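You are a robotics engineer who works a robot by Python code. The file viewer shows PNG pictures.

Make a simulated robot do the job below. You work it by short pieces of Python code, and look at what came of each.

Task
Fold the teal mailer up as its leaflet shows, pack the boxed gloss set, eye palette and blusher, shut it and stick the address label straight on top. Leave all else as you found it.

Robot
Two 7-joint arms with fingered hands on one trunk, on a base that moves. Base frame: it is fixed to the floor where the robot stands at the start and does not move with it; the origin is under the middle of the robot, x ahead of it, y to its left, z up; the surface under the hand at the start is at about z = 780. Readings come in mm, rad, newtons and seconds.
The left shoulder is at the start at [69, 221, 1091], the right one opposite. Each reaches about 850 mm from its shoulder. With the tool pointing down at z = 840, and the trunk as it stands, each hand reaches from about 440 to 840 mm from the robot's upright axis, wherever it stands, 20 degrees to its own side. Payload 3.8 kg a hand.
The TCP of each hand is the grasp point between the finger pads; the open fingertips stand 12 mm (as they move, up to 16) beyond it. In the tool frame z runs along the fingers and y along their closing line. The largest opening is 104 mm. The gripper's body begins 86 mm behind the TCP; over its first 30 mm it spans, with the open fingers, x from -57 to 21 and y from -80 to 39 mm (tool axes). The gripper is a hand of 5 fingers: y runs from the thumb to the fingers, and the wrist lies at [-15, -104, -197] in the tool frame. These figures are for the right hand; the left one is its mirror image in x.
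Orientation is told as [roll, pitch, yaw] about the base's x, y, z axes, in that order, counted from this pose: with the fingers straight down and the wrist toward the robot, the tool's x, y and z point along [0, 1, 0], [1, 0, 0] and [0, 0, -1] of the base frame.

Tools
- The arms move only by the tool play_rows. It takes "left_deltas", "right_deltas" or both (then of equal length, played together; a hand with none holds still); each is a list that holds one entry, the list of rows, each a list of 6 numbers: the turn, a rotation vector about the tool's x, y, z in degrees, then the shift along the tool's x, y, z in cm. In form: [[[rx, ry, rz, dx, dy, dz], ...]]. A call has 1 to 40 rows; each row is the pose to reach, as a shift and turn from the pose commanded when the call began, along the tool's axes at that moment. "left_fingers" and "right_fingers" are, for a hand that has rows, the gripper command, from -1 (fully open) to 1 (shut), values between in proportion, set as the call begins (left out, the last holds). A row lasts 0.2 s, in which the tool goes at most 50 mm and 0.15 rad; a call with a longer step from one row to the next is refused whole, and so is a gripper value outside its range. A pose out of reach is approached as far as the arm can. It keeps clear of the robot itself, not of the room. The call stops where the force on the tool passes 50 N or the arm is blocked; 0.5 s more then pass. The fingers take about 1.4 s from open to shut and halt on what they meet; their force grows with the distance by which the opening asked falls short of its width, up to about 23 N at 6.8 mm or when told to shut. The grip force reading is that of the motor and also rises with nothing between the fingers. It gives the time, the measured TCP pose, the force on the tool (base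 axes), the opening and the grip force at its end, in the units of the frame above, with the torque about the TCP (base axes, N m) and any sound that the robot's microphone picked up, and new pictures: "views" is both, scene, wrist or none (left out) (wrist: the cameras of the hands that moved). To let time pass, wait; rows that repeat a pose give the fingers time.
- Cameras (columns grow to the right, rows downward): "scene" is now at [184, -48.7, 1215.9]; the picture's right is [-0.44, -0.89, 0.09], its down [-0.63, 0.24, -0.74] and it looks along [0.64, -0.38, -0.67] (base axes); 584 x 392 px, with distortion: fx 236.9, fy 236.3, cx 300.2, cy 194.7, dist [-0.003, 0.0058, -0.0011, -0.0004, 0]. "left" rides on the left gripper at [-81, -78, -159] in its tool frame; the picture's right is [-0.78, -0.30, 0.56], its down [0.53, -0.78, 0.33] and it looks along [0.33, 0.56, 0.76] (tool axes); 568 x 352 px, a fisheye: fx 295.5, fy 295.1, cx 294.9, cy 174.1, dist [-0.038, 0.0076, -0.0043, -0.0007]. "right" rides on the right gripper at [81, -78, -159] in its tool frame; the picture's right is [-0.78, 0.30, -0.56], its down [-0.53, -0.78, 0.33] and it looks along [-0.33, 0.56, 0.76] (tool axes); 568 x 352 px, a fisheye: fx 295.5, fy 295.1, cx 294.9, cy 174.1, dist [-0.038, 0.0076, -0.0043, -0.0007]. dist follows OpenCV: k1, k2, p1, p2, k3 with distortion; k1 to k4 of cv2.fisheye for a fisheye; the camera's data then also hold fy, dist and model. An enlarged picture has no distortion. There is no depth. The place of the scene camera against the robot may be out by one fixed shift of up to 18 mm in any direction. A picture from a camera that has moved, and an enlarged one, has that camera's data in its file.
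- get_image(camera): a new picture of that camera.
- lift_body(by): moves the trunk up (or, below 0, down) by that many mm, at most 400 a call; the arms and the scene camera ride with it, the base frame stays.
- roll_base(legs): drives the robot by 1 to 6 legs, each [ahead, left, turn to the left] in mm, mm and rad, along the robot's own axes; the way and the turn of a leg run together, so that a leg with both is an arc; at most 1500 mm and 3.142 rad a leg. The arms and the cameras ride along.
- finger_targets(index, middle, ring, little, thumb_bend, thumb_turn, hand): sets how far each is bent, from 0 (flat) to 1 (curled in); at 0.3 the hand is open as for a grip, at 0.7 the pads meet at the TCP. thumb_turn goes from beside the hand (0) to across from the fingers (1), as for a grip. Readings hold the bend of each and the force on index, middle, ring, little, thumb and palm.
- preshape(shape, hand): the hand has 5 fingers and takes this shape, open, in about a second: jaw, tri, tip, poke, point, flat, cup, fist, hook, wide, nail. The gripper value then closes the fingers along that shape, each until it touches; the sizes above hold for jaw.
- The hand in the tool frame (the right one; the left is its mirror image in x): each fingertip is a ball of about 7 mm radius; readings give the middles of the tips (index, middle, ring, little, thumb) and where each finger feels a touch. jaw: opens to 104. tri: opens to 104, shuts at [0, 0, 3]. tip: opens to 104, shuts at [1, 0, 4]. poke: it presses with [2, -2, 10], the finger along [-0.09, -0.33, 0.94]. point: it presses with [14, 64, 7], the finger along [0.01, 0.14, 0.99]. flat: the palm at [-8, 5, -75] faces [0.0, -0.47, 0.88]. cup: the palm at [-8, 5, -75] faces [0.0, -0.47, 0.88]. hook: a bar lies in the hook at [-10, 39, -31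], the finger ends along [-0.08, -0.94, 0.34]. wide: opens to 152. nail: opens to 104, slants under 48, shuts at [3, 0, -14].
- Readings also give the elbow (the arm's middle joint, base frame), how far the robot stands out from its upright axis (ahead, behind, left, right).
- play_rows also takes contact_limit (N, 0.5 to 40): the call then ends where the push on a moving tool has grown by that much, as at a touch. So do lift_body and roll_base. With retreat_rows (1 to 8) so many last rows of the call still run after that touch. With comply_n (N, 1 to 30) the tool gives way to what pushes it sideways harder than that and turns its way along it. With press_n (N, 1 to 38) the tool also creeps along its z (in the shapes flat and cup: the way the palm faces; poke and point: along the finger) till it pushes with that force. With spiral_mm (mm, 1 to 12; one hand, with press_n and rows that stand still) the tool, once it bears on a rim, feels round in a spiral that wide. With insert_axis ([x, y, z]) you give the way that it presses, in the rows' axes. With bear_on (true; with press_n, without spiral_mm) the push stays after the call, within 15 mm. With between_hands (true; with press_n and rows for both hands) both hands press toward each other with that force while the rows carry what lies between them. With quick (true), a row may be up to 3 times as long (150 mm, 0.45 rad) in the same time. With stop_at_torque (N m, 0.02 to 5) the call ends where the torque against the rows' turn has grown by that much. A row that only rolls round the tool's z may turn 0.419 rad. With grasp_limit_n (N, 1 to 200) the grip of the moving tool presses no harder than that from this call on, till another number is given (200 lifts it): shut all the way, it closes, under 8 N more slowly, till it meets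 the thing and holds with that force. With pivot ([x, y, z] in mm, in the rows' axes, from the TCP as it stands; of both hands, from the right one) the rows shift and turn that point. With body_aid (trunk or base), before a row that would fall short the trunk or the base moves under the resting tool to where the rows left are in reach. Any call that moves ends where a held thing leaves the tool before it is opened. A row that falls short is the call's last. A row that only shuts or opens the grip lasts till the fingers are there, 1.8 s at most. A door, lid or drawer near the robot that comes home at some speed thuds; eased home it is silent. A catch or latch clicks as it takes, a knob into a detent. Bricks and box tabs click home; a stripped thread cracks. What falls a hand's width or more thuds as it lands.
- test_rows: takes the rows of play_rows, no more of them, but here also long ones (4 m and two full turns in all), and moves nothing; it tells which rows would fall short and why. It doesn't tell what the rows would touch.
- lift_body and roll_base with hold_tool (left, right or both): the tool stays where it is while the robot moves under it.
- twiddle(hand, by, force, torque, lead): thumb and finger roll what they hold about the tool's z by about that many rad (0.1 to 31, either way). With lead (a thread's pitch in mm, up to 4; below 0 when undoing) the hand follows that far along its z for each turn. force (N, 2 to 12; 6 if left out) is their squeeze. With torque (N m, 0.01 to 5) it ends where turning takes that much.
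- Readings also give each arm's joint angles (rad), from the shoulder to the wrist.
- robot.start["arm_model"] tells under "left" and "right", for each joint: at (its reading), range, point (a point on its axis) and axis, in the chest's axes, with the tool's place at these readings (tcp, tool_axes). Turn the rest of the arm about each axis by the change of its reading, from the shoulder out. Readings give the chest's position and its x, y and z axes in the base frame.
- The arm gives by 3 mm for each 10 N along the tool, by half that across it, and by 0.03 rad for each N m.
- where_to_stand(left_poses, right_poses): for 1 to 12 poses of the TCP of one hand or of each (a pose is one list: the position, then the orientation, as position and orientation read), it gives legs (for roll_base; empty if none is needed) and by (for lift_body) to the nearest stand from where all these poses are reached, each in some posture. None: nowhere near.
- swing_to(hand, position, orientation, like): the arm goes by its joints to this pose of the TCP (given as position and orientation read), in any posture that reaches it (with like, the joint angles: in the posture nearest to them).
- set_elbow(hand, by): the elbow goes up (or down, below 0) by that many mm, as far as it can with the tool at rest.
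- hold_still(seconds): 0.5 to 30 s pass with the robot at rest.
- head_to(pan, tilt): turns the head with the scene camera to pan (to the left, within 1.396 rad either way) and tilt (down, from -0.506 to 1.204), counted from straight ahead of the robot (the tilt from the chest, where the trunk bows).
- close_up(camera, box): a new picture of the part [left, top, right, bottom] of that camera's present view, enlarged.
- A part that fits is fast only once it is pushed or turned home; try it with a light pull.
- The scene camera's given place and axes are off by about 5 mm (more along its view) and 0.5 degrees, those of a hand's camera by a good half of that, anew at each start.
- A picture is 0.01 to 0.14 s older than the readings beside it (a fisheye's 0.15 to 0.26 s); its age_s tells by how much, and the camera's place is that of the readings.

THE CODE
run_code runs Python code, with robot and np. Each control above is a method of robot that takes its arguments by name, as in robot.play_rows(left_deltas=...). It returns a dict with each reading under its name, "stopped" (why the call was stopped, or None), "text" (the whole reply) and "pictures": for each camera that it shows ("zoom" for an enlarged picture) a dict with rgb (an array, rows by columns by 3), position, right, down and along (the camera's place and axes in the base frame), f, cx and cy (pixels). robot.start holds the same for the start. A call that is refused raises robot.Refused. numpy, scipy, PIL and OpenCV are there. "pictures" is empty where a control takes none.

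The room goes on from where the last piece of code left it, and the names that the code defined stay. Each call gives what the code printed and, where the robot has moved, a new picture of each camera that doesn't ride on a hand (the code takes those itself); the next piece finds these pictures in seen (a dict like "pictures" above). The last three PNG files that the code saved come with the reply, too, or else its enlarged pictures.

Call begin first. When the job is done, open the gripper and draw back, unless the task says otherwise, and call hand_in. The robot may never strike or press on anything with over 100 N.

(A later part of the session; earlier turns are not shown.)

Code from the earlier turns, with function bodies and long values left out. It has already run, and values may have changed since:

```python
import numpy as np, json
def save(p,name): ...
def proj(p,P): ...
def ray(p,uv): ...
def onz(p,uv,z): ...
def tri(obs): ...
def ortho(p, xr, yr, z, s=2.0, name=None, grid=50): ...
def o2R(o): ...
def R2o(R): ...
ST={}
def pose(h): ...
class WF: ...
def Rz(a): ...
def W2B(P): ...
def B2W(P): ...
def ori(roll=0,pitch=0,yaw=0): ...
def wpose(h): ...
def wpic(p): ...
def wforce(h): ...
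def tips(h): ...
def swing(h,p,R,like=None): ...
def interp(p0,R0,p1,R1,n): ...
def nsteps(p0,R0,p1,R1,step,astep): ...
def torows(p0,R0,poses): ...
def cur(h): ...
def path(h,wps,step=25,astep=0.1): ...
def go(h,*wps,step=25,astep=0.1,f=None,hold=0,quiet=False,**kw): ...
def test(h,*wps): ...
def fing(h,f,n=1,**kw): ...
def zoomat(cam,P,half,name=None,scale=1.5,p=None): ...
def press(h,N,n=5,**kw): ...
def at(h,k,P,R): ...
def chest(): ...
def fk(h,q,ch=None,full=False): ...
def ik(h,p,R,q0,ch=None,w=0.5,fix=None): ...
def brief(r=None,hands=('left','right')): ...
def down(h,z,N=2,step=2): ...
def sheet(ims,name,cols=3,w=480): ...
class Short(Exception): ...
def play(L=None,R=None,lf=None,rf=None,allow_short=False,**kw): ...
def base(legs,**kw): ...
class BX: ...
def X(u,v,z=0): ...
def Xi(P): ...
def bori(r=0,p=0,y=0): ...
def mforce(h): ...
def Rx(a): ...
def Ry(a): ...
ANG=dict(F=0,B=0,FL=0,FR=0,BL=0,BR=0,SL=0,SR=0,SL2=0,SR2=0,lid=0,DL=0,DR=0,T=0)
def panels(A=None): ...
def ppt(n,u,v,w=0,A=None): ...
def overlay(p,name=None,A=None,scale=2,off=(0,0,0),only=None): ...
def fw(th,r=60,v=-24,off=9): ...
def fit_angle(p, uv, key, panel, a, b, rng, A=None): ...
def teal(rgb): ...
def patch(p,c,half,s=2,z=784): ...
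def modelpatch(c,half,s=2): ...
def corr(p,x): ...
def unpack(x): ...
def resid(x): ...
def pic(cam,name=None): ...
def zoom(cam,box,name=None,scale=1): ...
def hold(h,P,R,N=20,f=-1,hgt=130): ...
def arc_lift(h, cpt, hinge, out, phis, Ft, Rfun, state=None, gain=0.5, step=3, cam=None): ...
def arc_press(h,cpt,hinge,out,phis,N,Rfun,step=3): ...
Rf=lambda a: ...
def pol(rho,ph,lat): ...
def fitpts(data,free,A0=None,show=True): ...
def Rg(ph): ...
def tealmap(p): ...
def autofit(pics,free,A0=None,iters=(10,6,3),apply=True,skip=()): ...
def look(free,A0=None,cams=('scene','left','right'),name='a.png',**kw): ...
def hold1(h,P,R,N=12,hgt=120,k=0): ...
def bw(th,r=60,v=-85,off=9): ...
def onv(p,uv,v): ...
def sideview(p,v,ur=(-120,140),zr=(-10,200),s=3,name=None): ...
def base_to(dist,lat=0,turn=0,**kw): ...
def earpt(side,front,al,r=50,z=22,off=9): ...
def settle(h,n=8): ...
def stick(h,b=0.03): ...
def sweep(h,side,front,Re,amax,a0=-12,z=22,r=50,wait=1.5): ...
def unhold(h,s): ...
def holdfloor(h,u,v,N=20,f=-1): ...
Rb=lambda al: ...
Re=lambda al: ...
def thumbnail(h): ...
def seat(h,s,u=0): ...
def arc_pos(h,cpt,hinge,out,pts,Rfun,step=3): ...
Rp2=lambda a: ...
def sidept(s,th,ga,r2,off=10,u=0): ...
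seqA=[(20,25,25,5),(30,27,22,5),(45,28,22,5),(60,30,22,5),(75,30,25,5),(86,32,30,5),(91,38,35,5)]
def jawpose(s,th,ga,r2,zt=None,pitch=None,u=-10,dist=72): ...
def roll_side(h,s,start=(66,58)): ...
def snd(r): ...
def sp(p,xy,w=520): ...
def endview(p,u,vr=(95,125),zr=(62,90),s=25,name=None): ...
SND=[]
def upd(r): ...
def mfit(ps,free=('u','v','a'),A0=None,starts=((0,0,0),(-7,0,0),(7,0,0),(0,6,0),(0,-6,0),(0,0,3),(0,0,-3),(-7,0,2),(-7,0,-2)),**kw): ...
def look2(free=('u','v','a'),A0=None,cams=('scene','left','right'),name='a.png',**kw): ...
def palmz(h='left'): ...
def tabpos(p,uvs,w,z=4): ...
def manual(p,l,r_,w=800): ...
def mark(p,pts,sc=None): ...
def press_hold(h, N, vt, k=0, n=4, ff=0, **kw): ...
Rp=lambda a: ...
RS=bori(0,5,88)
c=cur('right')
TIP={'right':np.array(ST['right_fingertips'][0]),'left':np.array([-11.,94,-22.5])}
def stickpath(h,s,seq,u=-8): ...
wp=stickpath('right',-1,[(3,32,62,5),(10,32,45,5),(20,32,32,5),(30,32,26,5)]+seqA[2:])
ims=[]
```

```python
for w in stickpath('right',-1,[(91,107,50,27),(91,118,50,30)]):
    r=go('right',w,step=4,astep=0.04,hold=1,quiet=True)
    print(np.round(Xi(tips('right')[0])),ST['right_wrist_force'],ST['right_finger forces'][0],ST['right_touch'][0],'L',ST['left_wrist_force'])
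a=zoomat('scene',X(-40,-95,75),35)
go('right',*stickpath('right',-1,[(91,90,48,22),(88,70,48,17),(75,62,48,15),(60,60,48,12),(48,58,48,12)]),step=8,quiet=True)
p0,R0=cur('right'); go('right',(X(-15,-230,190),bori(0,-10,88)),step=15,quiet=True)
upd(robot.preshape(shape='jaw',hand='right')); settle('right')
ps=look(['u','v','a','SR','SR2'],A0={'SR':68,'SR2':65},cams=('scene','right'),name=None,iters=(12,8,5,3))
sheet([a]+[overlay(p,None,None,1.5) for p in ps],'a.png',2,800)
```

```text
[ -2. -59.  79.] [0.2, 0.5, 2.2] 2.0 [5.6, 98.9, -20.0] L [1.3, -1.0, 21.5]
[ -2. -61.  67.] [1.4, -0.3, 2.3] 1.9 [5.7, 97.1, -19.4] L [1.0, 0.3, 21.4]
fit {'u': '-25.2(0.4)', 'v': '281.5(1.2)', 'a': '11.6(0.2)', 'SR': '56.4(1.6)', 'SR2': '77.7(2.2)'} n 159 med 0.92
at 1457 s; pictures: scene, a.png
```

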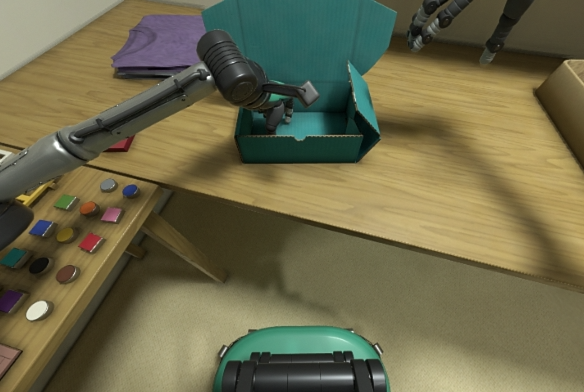

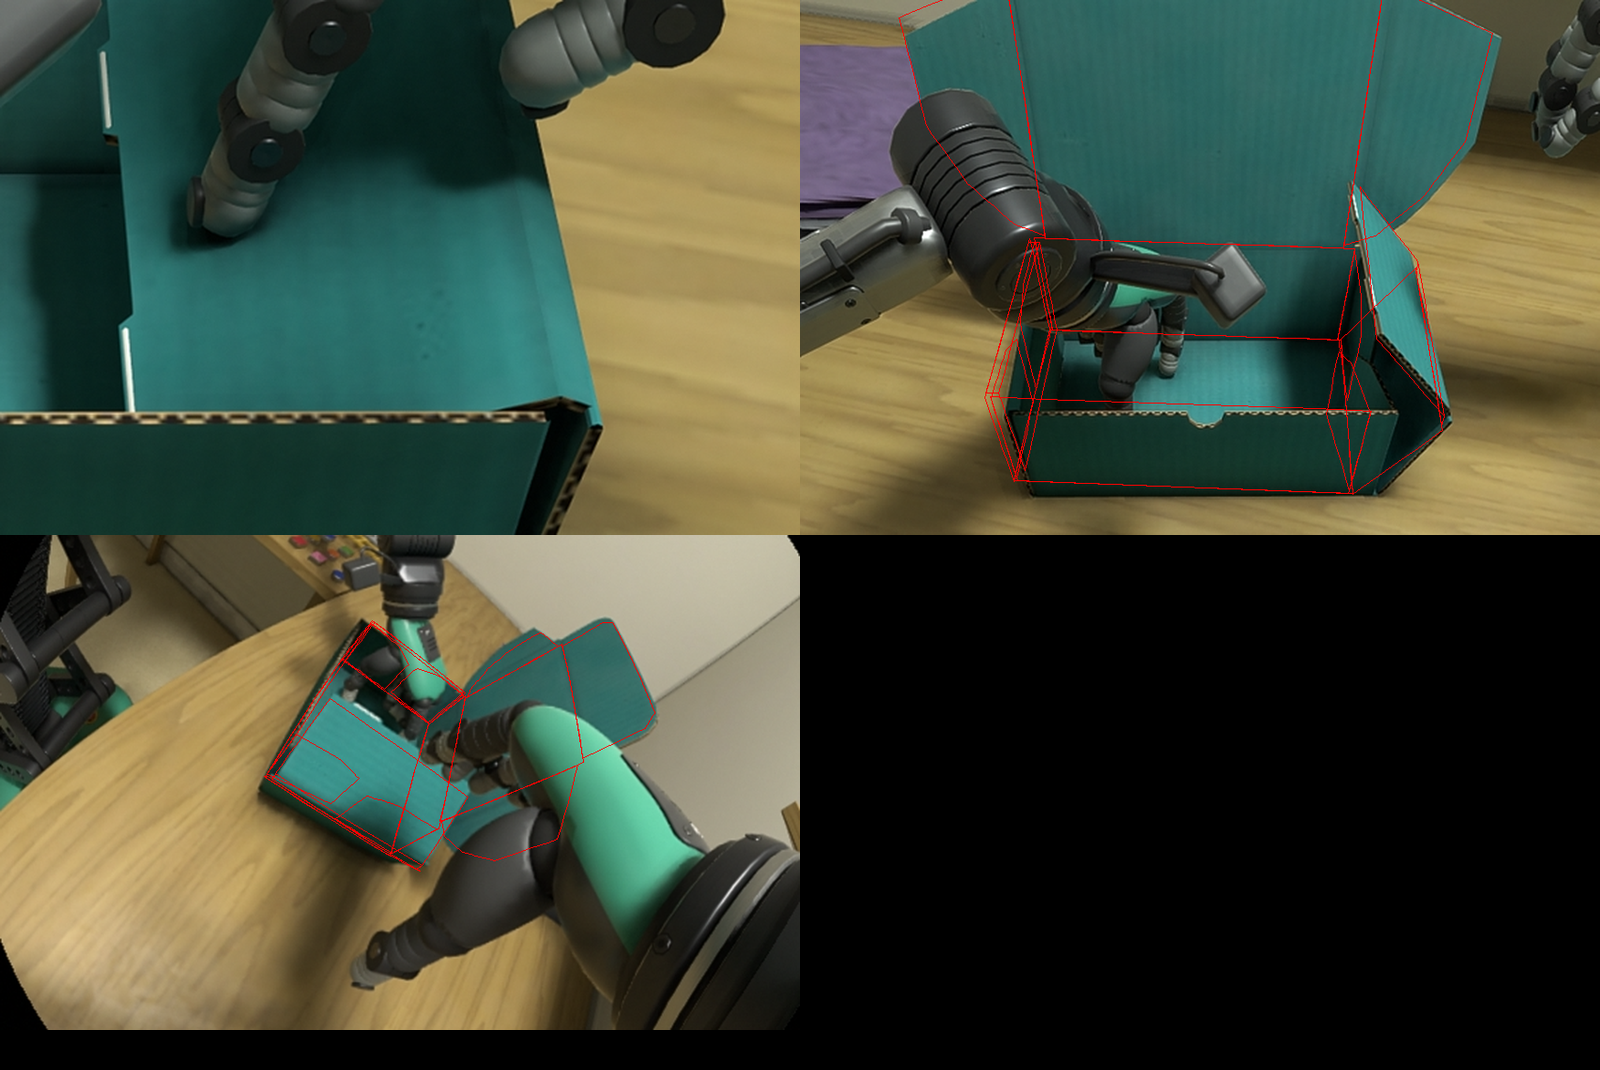

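```python
manual(ps[0],(1012-800,412),(1397-800,411))
BX.u,BX.v,BX.a=-27.5,272.0,np.radians(14.0)
A=autofit(ps,['SR','SR2'],{'SR':66,'SR2':68},iters=(8,5,3))
A=autofit(ps,['u','v','a','SR','SR2'],iters=(3,2))
sheet([overlay(p,None,None,1.5) for p in ps],'a.png',2,800)
for th,ga,r2,zt,pt in [(ANG['SR'],ANG['SR2'],48,None,-25),(78,64,48,None,-25),(90,80,48,None,-25),(90,92,48,62,None),(90,122,48,58,None),(90,163,50,37,None)]:
    P,f,pt=jawpose(-1,th,ga,r2,zt=zt,pitch=pt); print(np.round(Xi(P[0])),round(f,2),pt)
```

```text
manual -27.6 269.4 14.7 len 223.8
fit {'SR': '64.4(0.6)', 'SR2': '88.6(12.4)'} n 152 med 0.77
fit {'u': '-26.2(0.4)', 'v': '270.0(0.5)', 'a': '14.5(0.2)', 'SR': '66.3(0.7)', 'SR2': '97.5(8.7)'} n 144 med 0.47
[ -10. -132.   90.] -0.12 -25
[ -10. -130.  110.] -0.12 -25
[-10. -98.  91.] -0.12 -25
[-10. -93.  80.] -0.08 -26
[-10. -93.  65.] 0.07 -7
[ -10. -103.   40.] 0.48 3
at 1457 s; pictures: a.png
```

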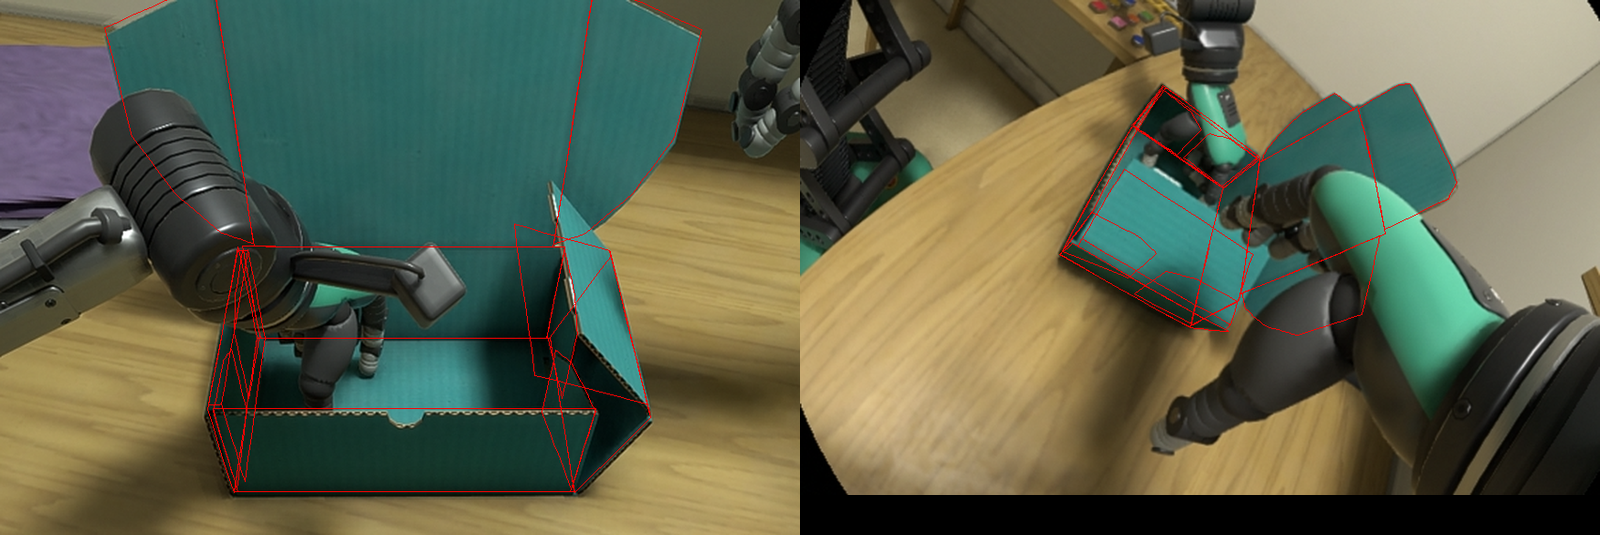

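```python
ANG['SR2']=70
roll_side('right',-1,start=(66,66))
sheet([zoomat('scene',X(-40,-105,65),35),zoomat('left',X(0,-100,30),90)],'a.png',2,800)
```

```text
[ 0.08 -0.28  0.3 ] [0.0, 0.6, 0.0, 0.0, 0.1, 0.1]
92 -26 -0.12 [[-16.0, -59.0, 94.0], [-10.0, -125.0, 63.0]] [-0.04 -0.06  0.91] [0.1, 0.7, 0.0, 0.0, 0.2, 0.0] []
107 -15 -0.01 [[-15.0, -61.0, 79.0], [-9.0, -123.0, 63.0]] [-0.34 -1.33  2.39] [0.0, 1.3, 0.0, 0.0, 1.1, 0.0] []
122 -7 0.07 [[-16.0, -62.0, 66.0], [-9.0, -125.0, 58.0]] [0.3  0.48 1.36] [0.0, 1.4, 0.0, 0.0, 0.0, 0.0] []
136 -2 0.17 [[-16.0, -68.0, 56.0], [-9.0, -124.0, 54.0]] [ 0.33 -1.25  2.65] [0.2, 0.0, 1.2, 0.0, 1.3, 0.1] []
150 1 0.31 [[-16.0, -74.0, 44.0], [-10.0, -123.0, 45.0]] [ 0.11 -0.78  2.78] [0.3, 0.4, 1.0, 0.0, 0.7, 0.0] []
163 3 0.48 [[-16.0, -84.0, 37.0], [-9.0, -123.0, 40.0]] [ 0.73 -1.44  3.5 ] [1.5, 0.4, 0.1, 0.1, 2.4, 0.0] []
at 1476 s; pictures: scene, a.png
```

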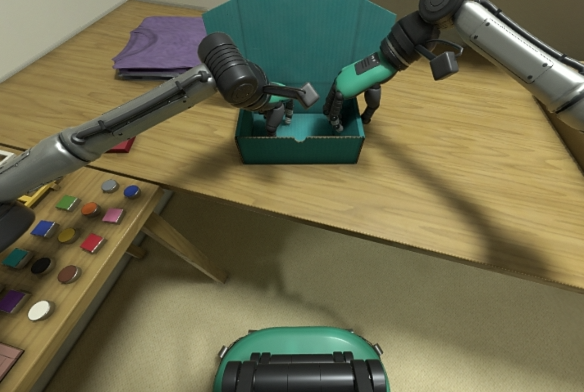

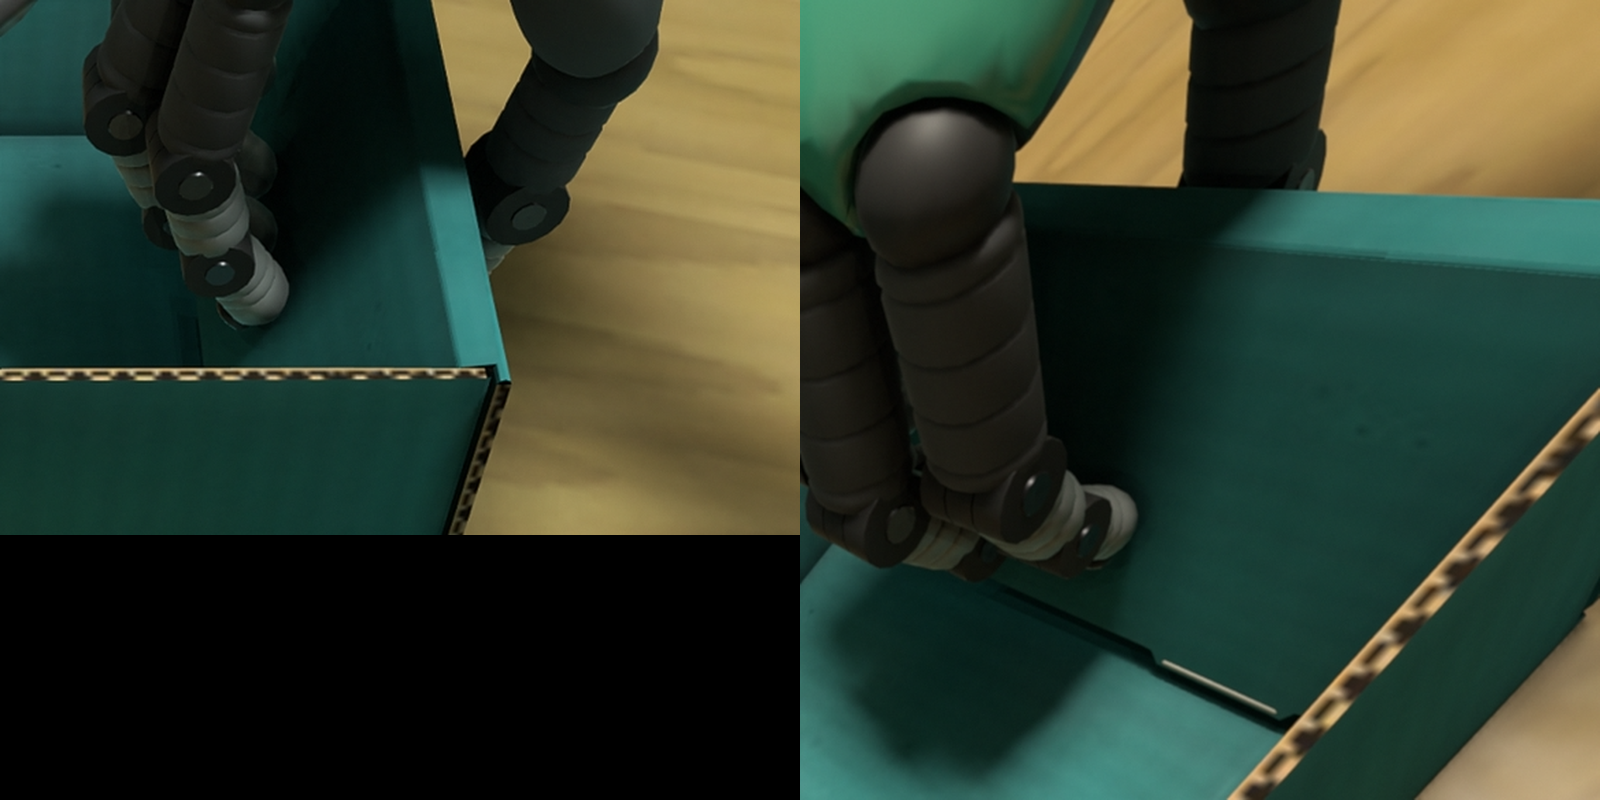

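```python
R=bori(0,0,90); ims=[]
r=go('right',(X(-10,-105,30),R),step=2,hold=2,f=0.56,quiet=True); print(np.round(Xi(tips('right')[[0,4]])).tolist(),mforce('right'),ST['right_finger forces'])
r=go('right',(X(-10,-108,25),R),step=2,hold=2,f=0.68,quiet=True); print(np.round(Xi(tips('right')[[0,4]])).tolist(),mforce('right'),ST['right_finger forces'])
ims.append(zoomat('left',X(-30,-104,15),50))
n0=len(SND)
r=go('right',(X(-10,-111,23),R),step=1,hold=4,f=1,grasp_limit_n=12,quiet=True); settle('right'); print(ST['right_opening'],np.round(Xi(tips('right')[[0,4]])).tolist(),mforce('right'),ST['right_finger forces'])
ims.append(zoomat('left',X(-30,-104,15),50))
if len(SND)==n0:
    r=fing('right',1,4,grasp_limit_n=200); settle('right'); print(ST['right_opening'],ST['right_finger forces'])
    ims.append(zoomat('left',X(-30,-104,15),50))
ims.append(zoomat('scene',X(-72,-111,76),10))
sheet(ims,'a.png',2,800)
```

```text
[[-16.0, -86.0, 31.0], [-9.0, -122.0, 31.0]] [-0.12  0.69  8.64] [3.0, 1.3, 1.1, 0.0, 2.8, 0.0]
[[-15.0, -86.0, 30.0], [-9.0, -121.0, 32.0]] [-1.78  1.52 12.9 ] [9.4, 4.4, 1.9, 0.0, 11.3, 0.1]
22.1 [[-15.0, -87.0, 29.0], [-9.0, -123.0, 32.0]] [-0.64  6.35 14.62] [10.8, 5.1, 1.6, 0.0, 8.9, 0.0]
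22.3 [15.5, 7.1, 3.1, 0.1, 17.8, 0.0]
at 1483 s; pictures: scene, a.png
```

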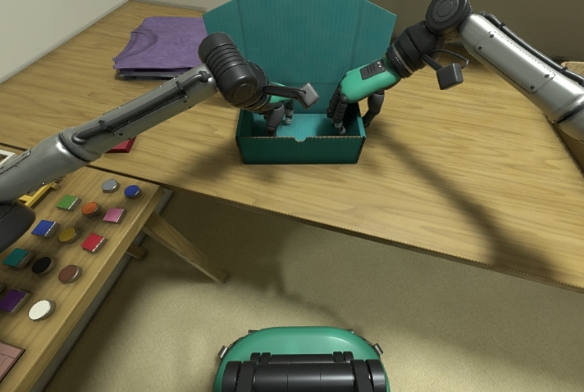

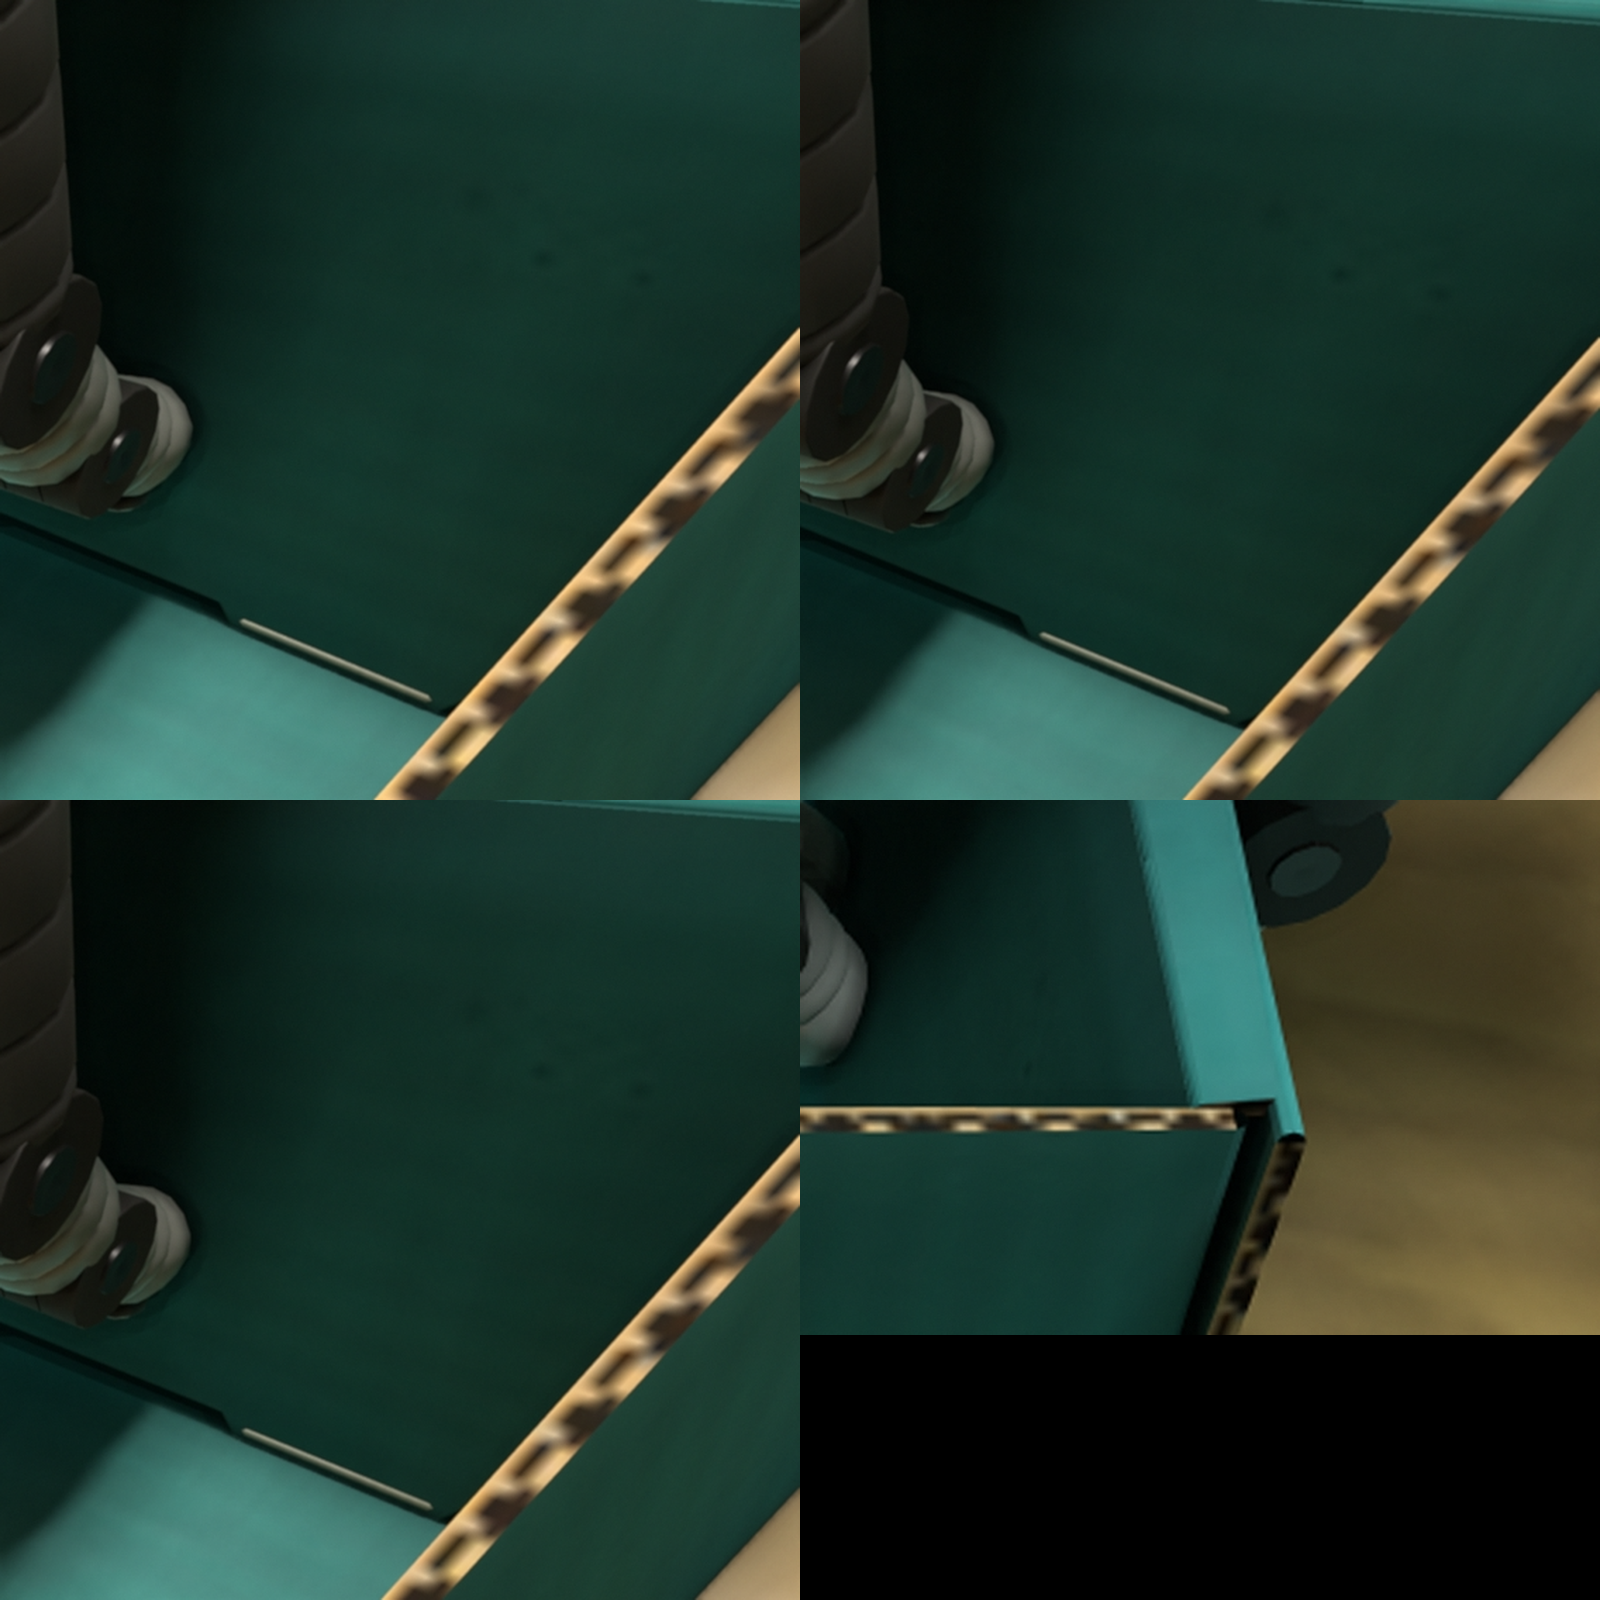

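```python
ims=[]; n0=len(SND)
r=fing('right',1,2,grasp_limit_n=12)
for dz in [2,2,1.5,1.5,1.5]:
    p0,R0=cur('right'); r=go('right',p0+[0,0,dz],step=1,hold=3,quiet=True); settle('right',3)
    print(ST['right_opening'],np.round(Xi(tips('right')[[0,4]])).tolist(),mforce('right'),ST['right_finger forces'])
    if len(SND)>n0 or ST['right_opening']<9: break
ims.append(zoomat('left',X(-30,-104,15),50)); ims.append(zoomat('scene',X(-72,-111,76),10))
sheet(ims,'a.png',2,800)
```

```text
23.3 [[-14.0, -88.0, 31.0], [-9.0, -123.0, 31.0]] [-1.95  6.45 11.06] [9.2, 4.8, 2.5, 0.0, 7.8, 0.1]
23.3 [[-16.0, -89.0, 30.0], [-10.0, -124.0, 30.0]] [0.08 8.23 8.05] [8.9, 4.9, 2.6, 0.1, 7.4, 0.0]
23.3 [[-16.0, -89.0, 30.0], [-10.0, -124.0, 30.0]] [-1.42  8.05  6.31] [8.6, 4.8, 2.6, 0.0, 7.2, 0.0]
23.2 [[-16.0, -89.0, 30.0], [-10.0, -124.0, 31.0]] [-1.48  8.65  2.93] [8.4, 4.9, 2.6, 0.0, 6.8, 0.0]
23.1 [[-16.0, -90.0, 30.0], [-10.0, -123.0, 31.0]] [-1.48  8.32  1.23] [8.1, 4.8, 2.6, 0.1, 6.7, 0.1]
at 1492 s; pictures: scene, a.png
```

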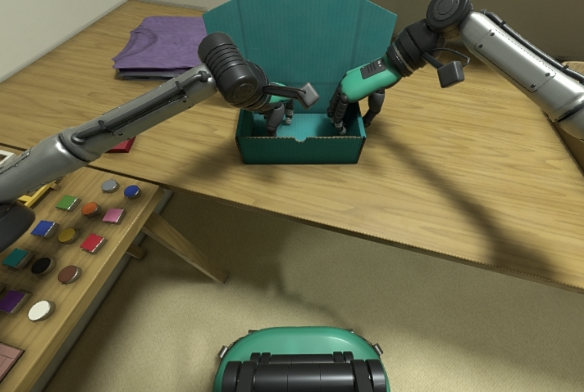

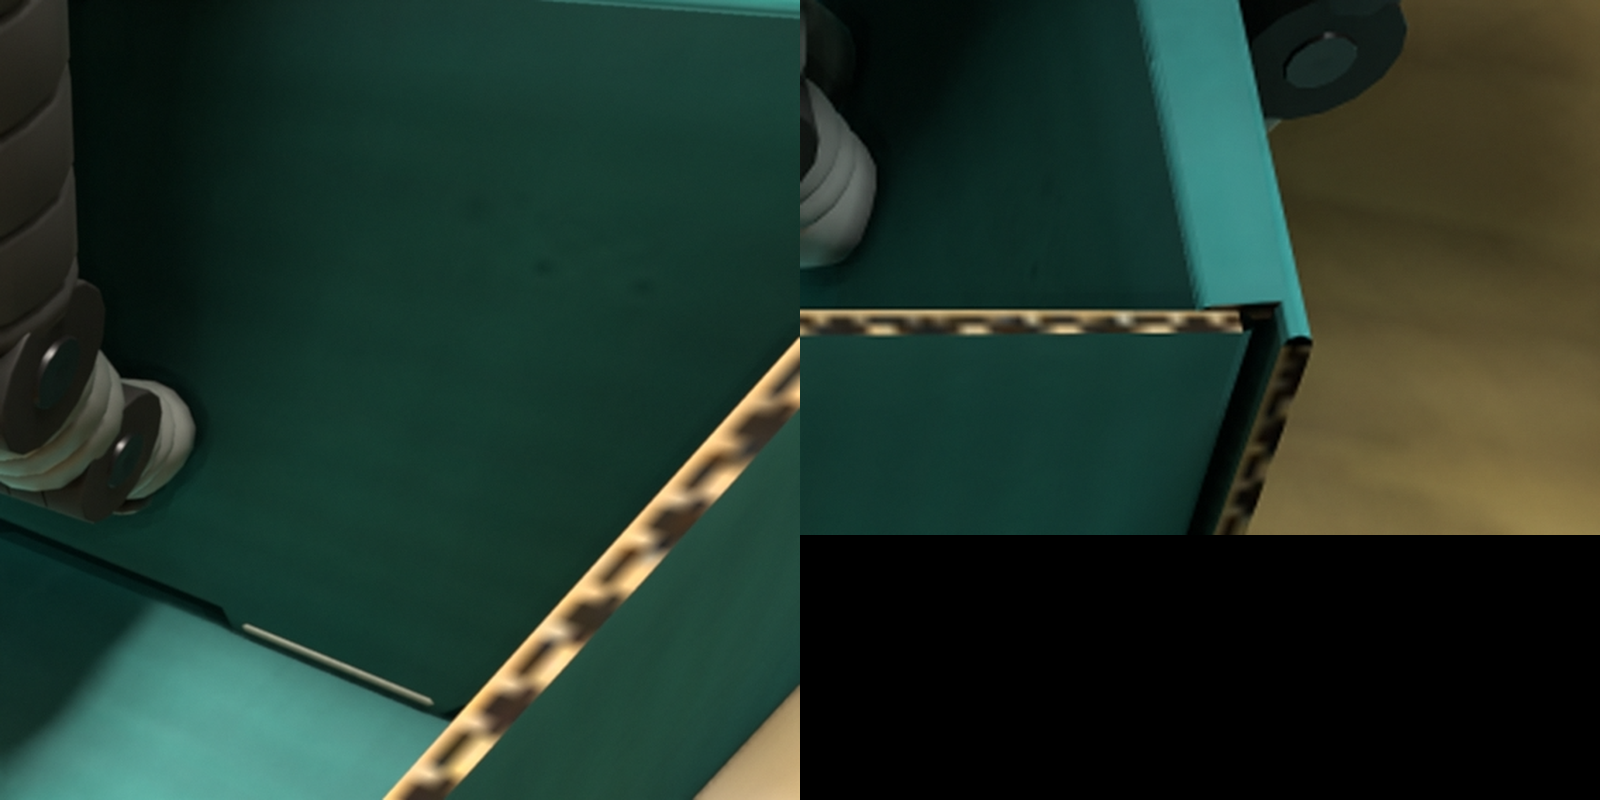

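```python
ims=[]; n0=len(SND)
r=go('right',(X(-10,-104,33),R),step=2,hold=4,f=0.25,quiet=True); settle('right',3)
print(ST['right_opening'],np.round(Xi(tips('right')[[0,4]])).tolist(),mforce('right'),ST['right_finger forces'])
ims.append(zoomat('left',X(-30,-104,15),50)); ims.append(zoomat('scene',X(-72,-111,76),10))
r=go('right',(X(-10,-97,24),R),step=2,hold=2,f=0.1,quiet=True)
print(ST['right_opening'],np.round(Xi(tips('right')[[0,4]])).tolist(),mforce('right'),ST['right_finger forces'])
ims.append(zoomat('left',X(-30,-104,15),50))
sheet(ims,'a.png',2,800)
```

```text
40.5 [[-16.0, -78.0, 29.0], [-10.0, -131.0, 30.0]] [-0.44  1.3  -0.31] [1.0, 0.0, 0.1, 0.1, 0.0, 0.0]
47.4 [[-16.0, -67.0, 21.0], [-11.0, -127.0, 22.0]] [0.14 0.25 0.95] [0.2, 0.4, 0.0, 0.0, 0.0, 0.0]
at 1497 s; pictures: scene, a.png
```

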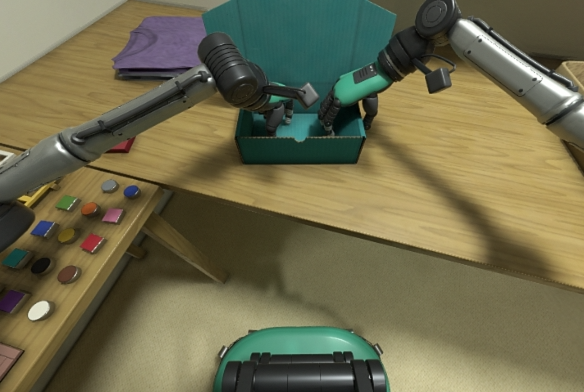

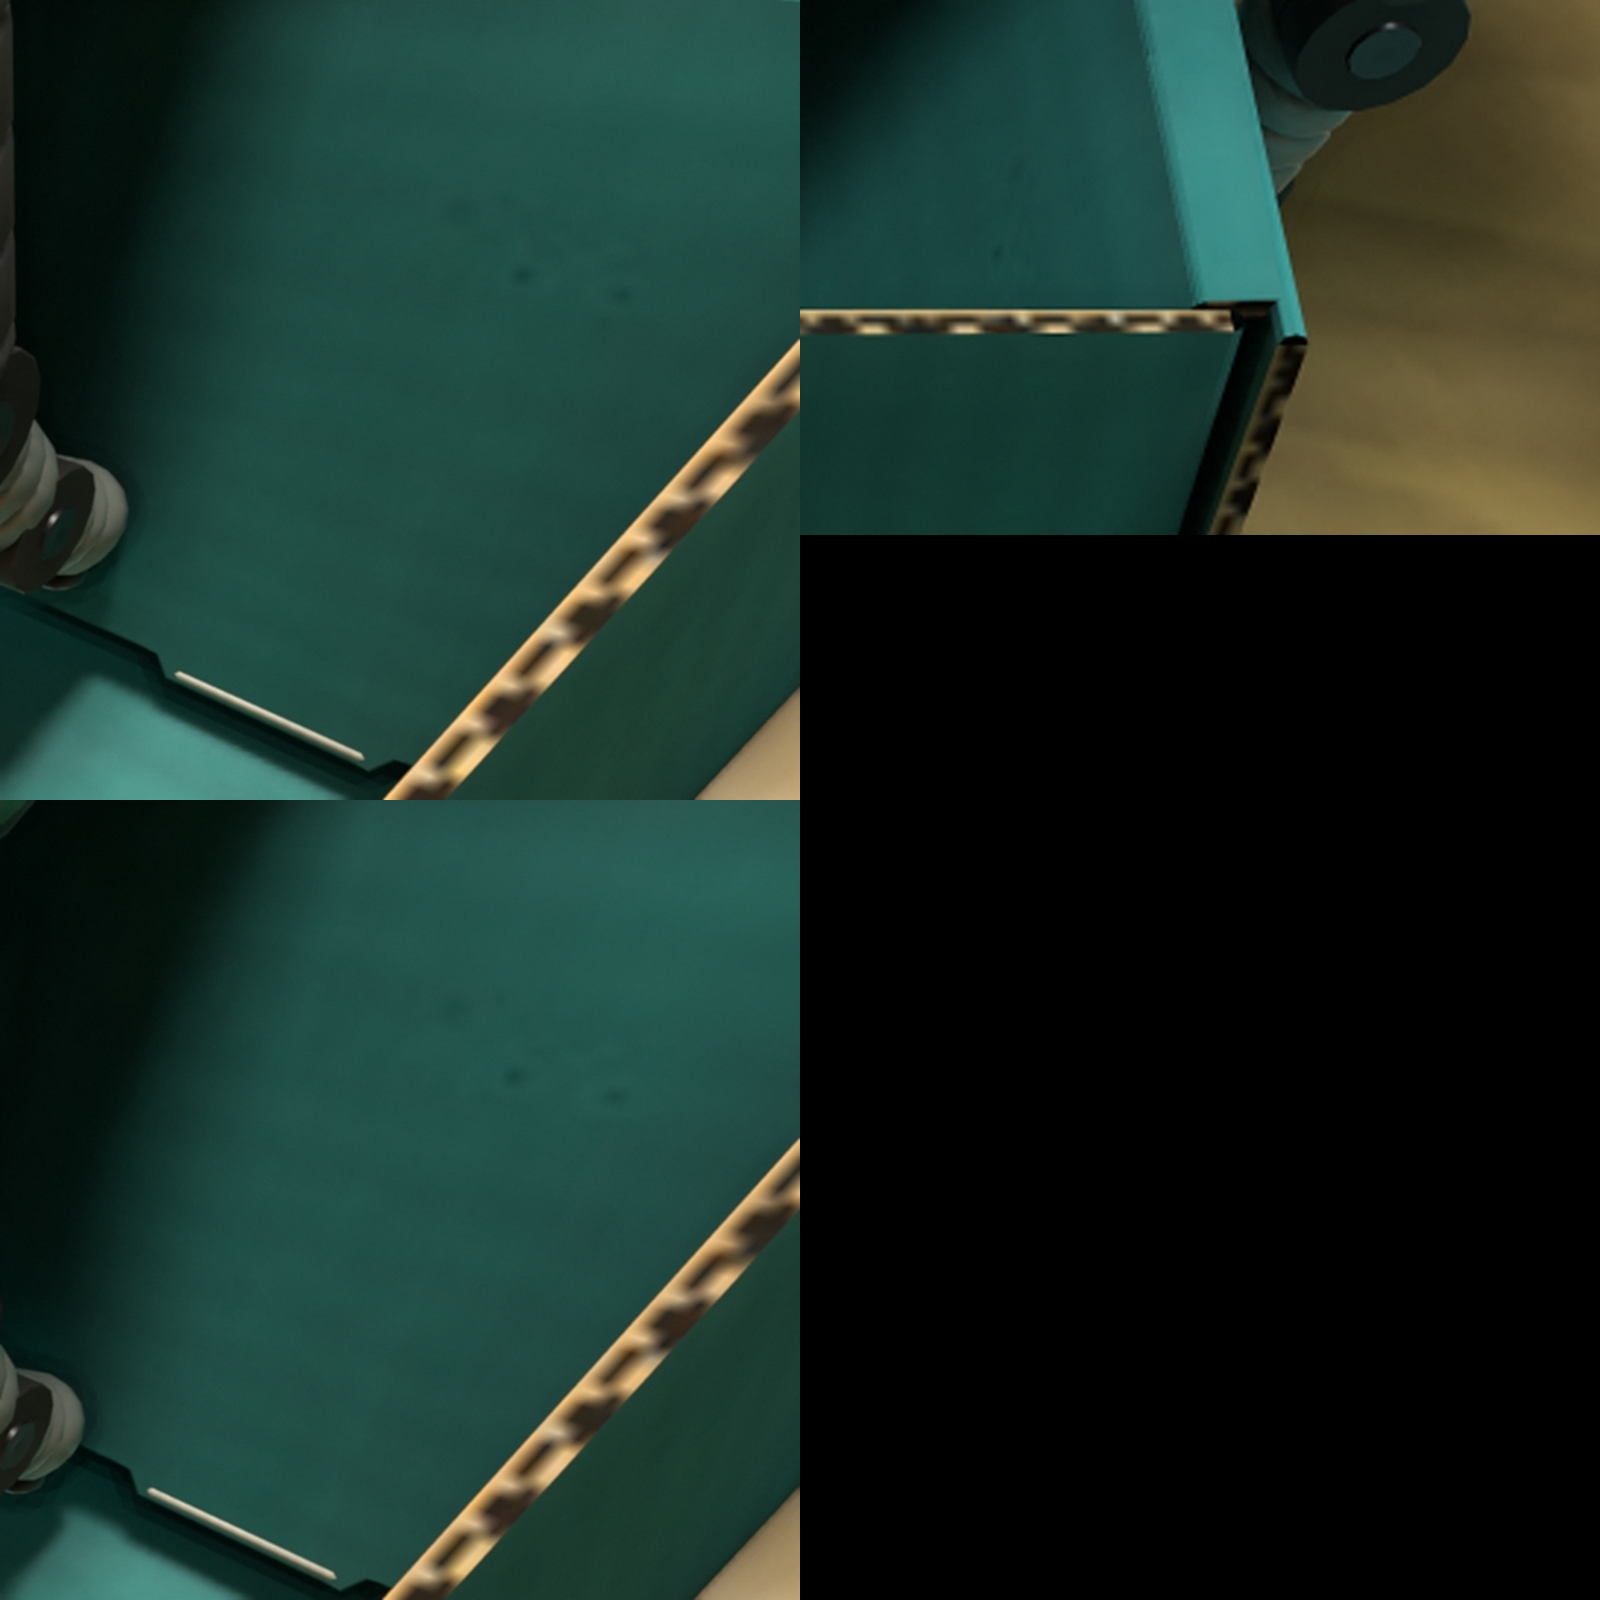

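```python
ims=[]; n0=len(SND)
for f,v,z in [(0.3,-99.5,24.5),(0.45,-103,25.5),(0.58,-106,27),(0.7,-108.5,28),(0.82,-110.5,29),(1,-111,29)]:
    r=go('right',(X(-10,v,z),R),step=1.5,hold=3,f=f,quiet=True,grasp_limit_n=16)
    print(f,ST['right_opening'],np.round(Xi(tips('right')[[0,4]])).tolist(),mforce('right'),ST['right_finger forces'])
    if len(SND)>n0: break
settle('right',3); print(ST['right_opening'],mforce('right'),ST['right_finger forces'])
ims.append(zoomat('left',X(-30,-104,15),50)); ims.append(zoomat('scene',X(-72,-111,76),10))
sheet(ims,'a.png',2,800)
```

```text
0.3 33.2 [[-16.0, -78.0, 22.0], [-10.0, -122.0, 22.0]] [ 0.26 -0.66  0.26] [0.7, 0.1, 0.1, 0.1, 3.5, 0.0]
0.45 27.5 [[-14.0, -83.0, 23.0], [-9.0, -125.0, 25.0]] [-0.02 -1.34 -0.21] [0.2, 0.4, 0.0, 0.0, 0.8, 0.1]
0.58 23.9 [[-15.0, -86.0, 22.0], [-8.0, -123.0, 25.0]] [0.86 1.08 0.02] [1.9, 1.3, 0.6, 0.1, 2.8, 0.1]
0.7 20.1 [[-16.0, -92.0, 24.0], [-9.0, -124.0, 26.0]] [ 0.61  2.59 -3.3 ] [7.2, 3.8, 1.0, 0.0, 10.1, 0.1]
0.82 18.7 [[-16.0, -94.0, 22.0], [-10.0, -124.0, 25.0]] [ 0.28  3.96 -4.92] [7.5, 4.3, 0.8, 0.9, 9.8, 0.0]
1 18.4 [[-17.0, -93.0, 23.0], [-10.0, -122.0, 25.0]] [-1.68  4.53 -6.26] [7.5, 4.1, 0.6, 1.3, 8.9, 0.0]
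17.5 [-0.96  4.24 -6.54] [7.1, 3.9, 0.2, 1.0, 8.5, 0.0]
at 1507 s; pictures: scene, a.png
```

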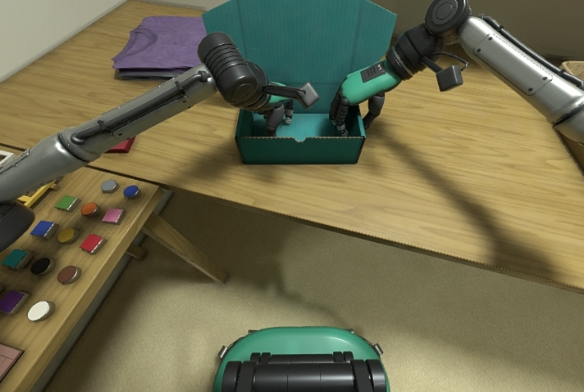

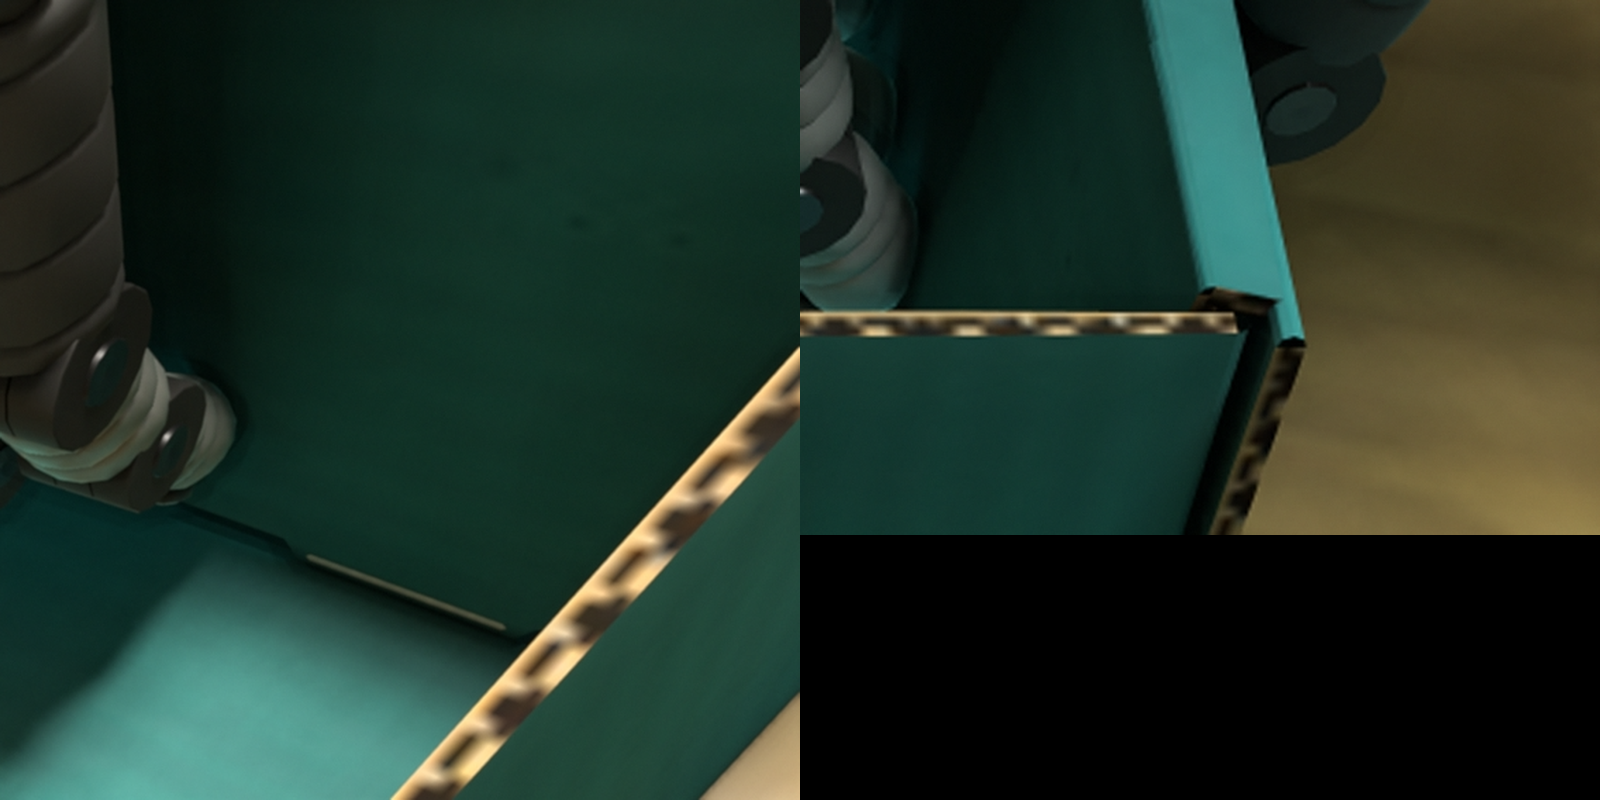

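```python
ims=[]; n0=len(SND)
def rep(h='right'): print(ST[h+'_opening'],np.round(Xi(tips(h)[[0,4]])).tolist(),mforce(h),ST[h+'_finger forces'])
r=go('right',(X(-10,-110,27),R),step=1.5,hold=3,f=1,quiet=True,grasp_limit_n=200); settle('right',3); rep()
for pt in [-4,-8,-12]:
    if len(SND)>n0 or ST['right_opening']<7: break
    r=go('right',(X(-10,-110.5,27),bori(0,pt,90)),step=1.5,astep=0.02,hold=3,quiet=True); settle('right',3); rep()
ims.append(zoomat('left',X(-30,-104,15),50)); ims.append(zoomat('scene',X(-72,-111,76),10))
sheet(ims,'a.png',2,800)
```

```text
8.5 [[-15.0, -103.0, 23.0], [-10.0, -121.0, 25.0]] [ 0.04 -3.65 -1.63] [8.9, 5.1, 0.6, 0.1, 17.9, 0.0]
8.4 [[-14.0, -103.0, 23.0], [-10.0, -121.0, 24.0]] [-0.87 -3.83 -2.14] [8.5, 5.1, 0.7, 0.1, 18.0, 0.0]
8.9 [[-16.0, -103.0, 24.0], [-9.0, -121.0, 23.0]] [-0.14 -4.11 -2.3 ] [7.6, 5.7, 1.8, 0.5, 20.1, 0.0]
8.3 [[-16.0, -102.0, 24.0], [-9.0, -122.0, 23.0]] [ 2.54 -3.8  -2.03] [6.7, 6.3, 2.0, 1.0, 20.5, 0.0]
at 1515 s; pictures: scene, a.png
```

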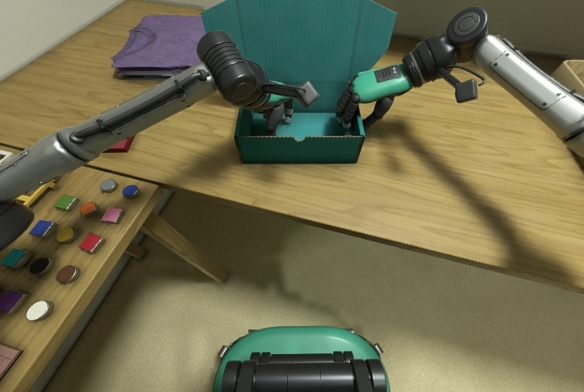

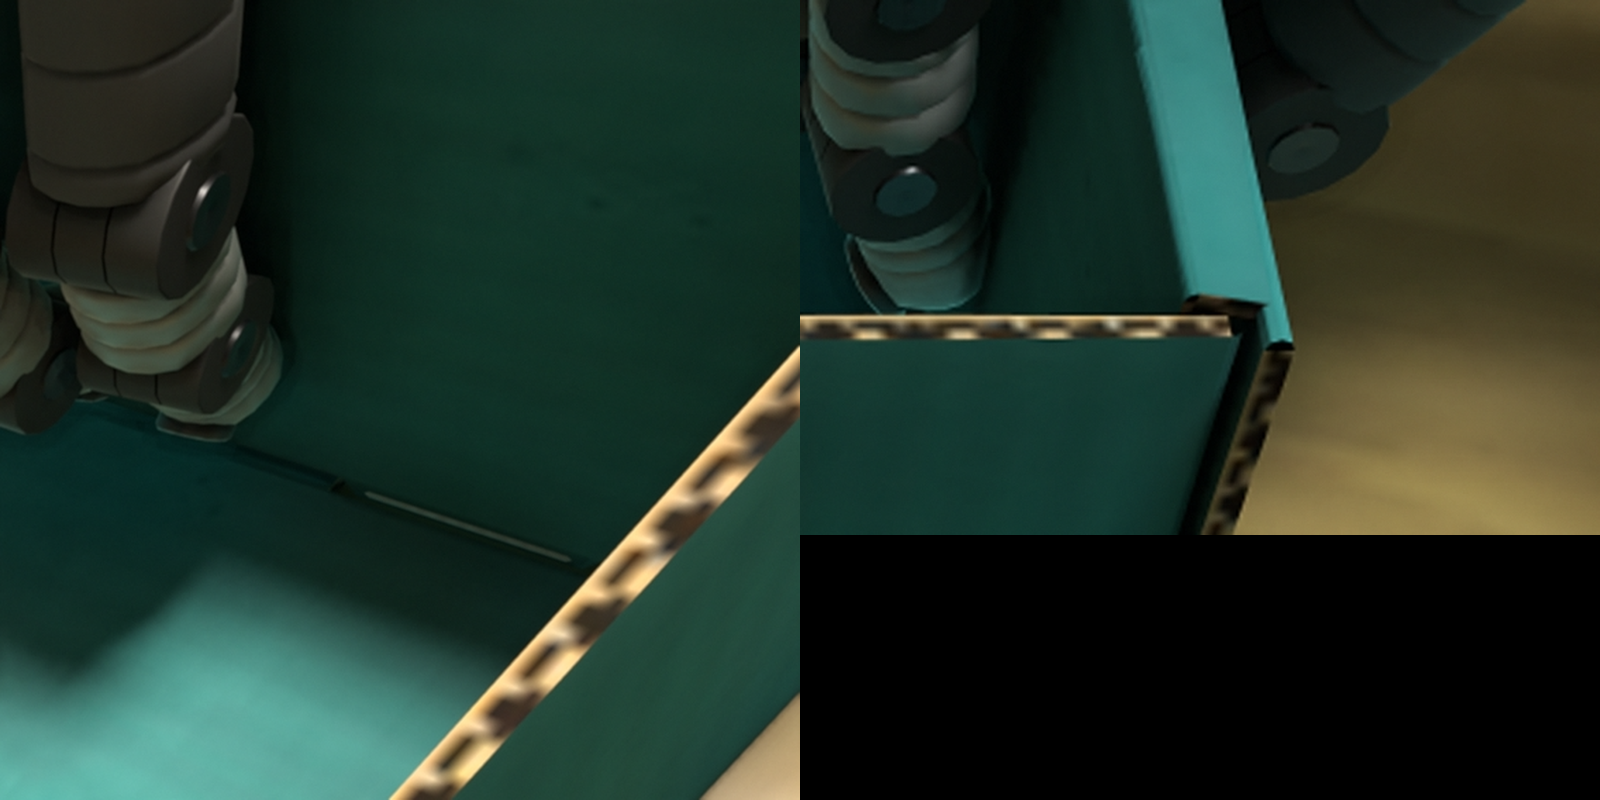

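```python
ims=[]; n0=len(SND)
for pt,z,lim in [(-4,25.5,14),(2,23.5,14),(7,21.5,12),(7,20.5,8)]:
    r=go('right',(X(-10,-111.5,z),bori(0,pt,90)),step=1.0,astep=0.03,hold=3,quiet=True,grasp_limit_n=lim); settle('right',3); rep()
    if len(SND)>n0: break
ims.append(zoomat('left',X(-30,-104,15),50)); ims.append(zoomat('scene',X(-72,-111,76),10))
sheet(ims,'a.png',2,800)
```

```text
9.9 [[-16.0, -102.0, 24.0], [-9.0, -122.0, 24.0]] [ 0.46 -0.43  2.02] [3.8, 5.2, 1.5, 0.1, 10.8, 0.0]
SOUND 1518.8 ['heard: click, click']
9.8 [[-16.0, -102.0, 23.0], [-9.0, -122.0, 25.0]] [ 0.7  -0.45  4.02] [3.5, 5.4, 1.2, 0.0, 10.6, 0.1]
at 1519 s; pictures: scene, a.png
```

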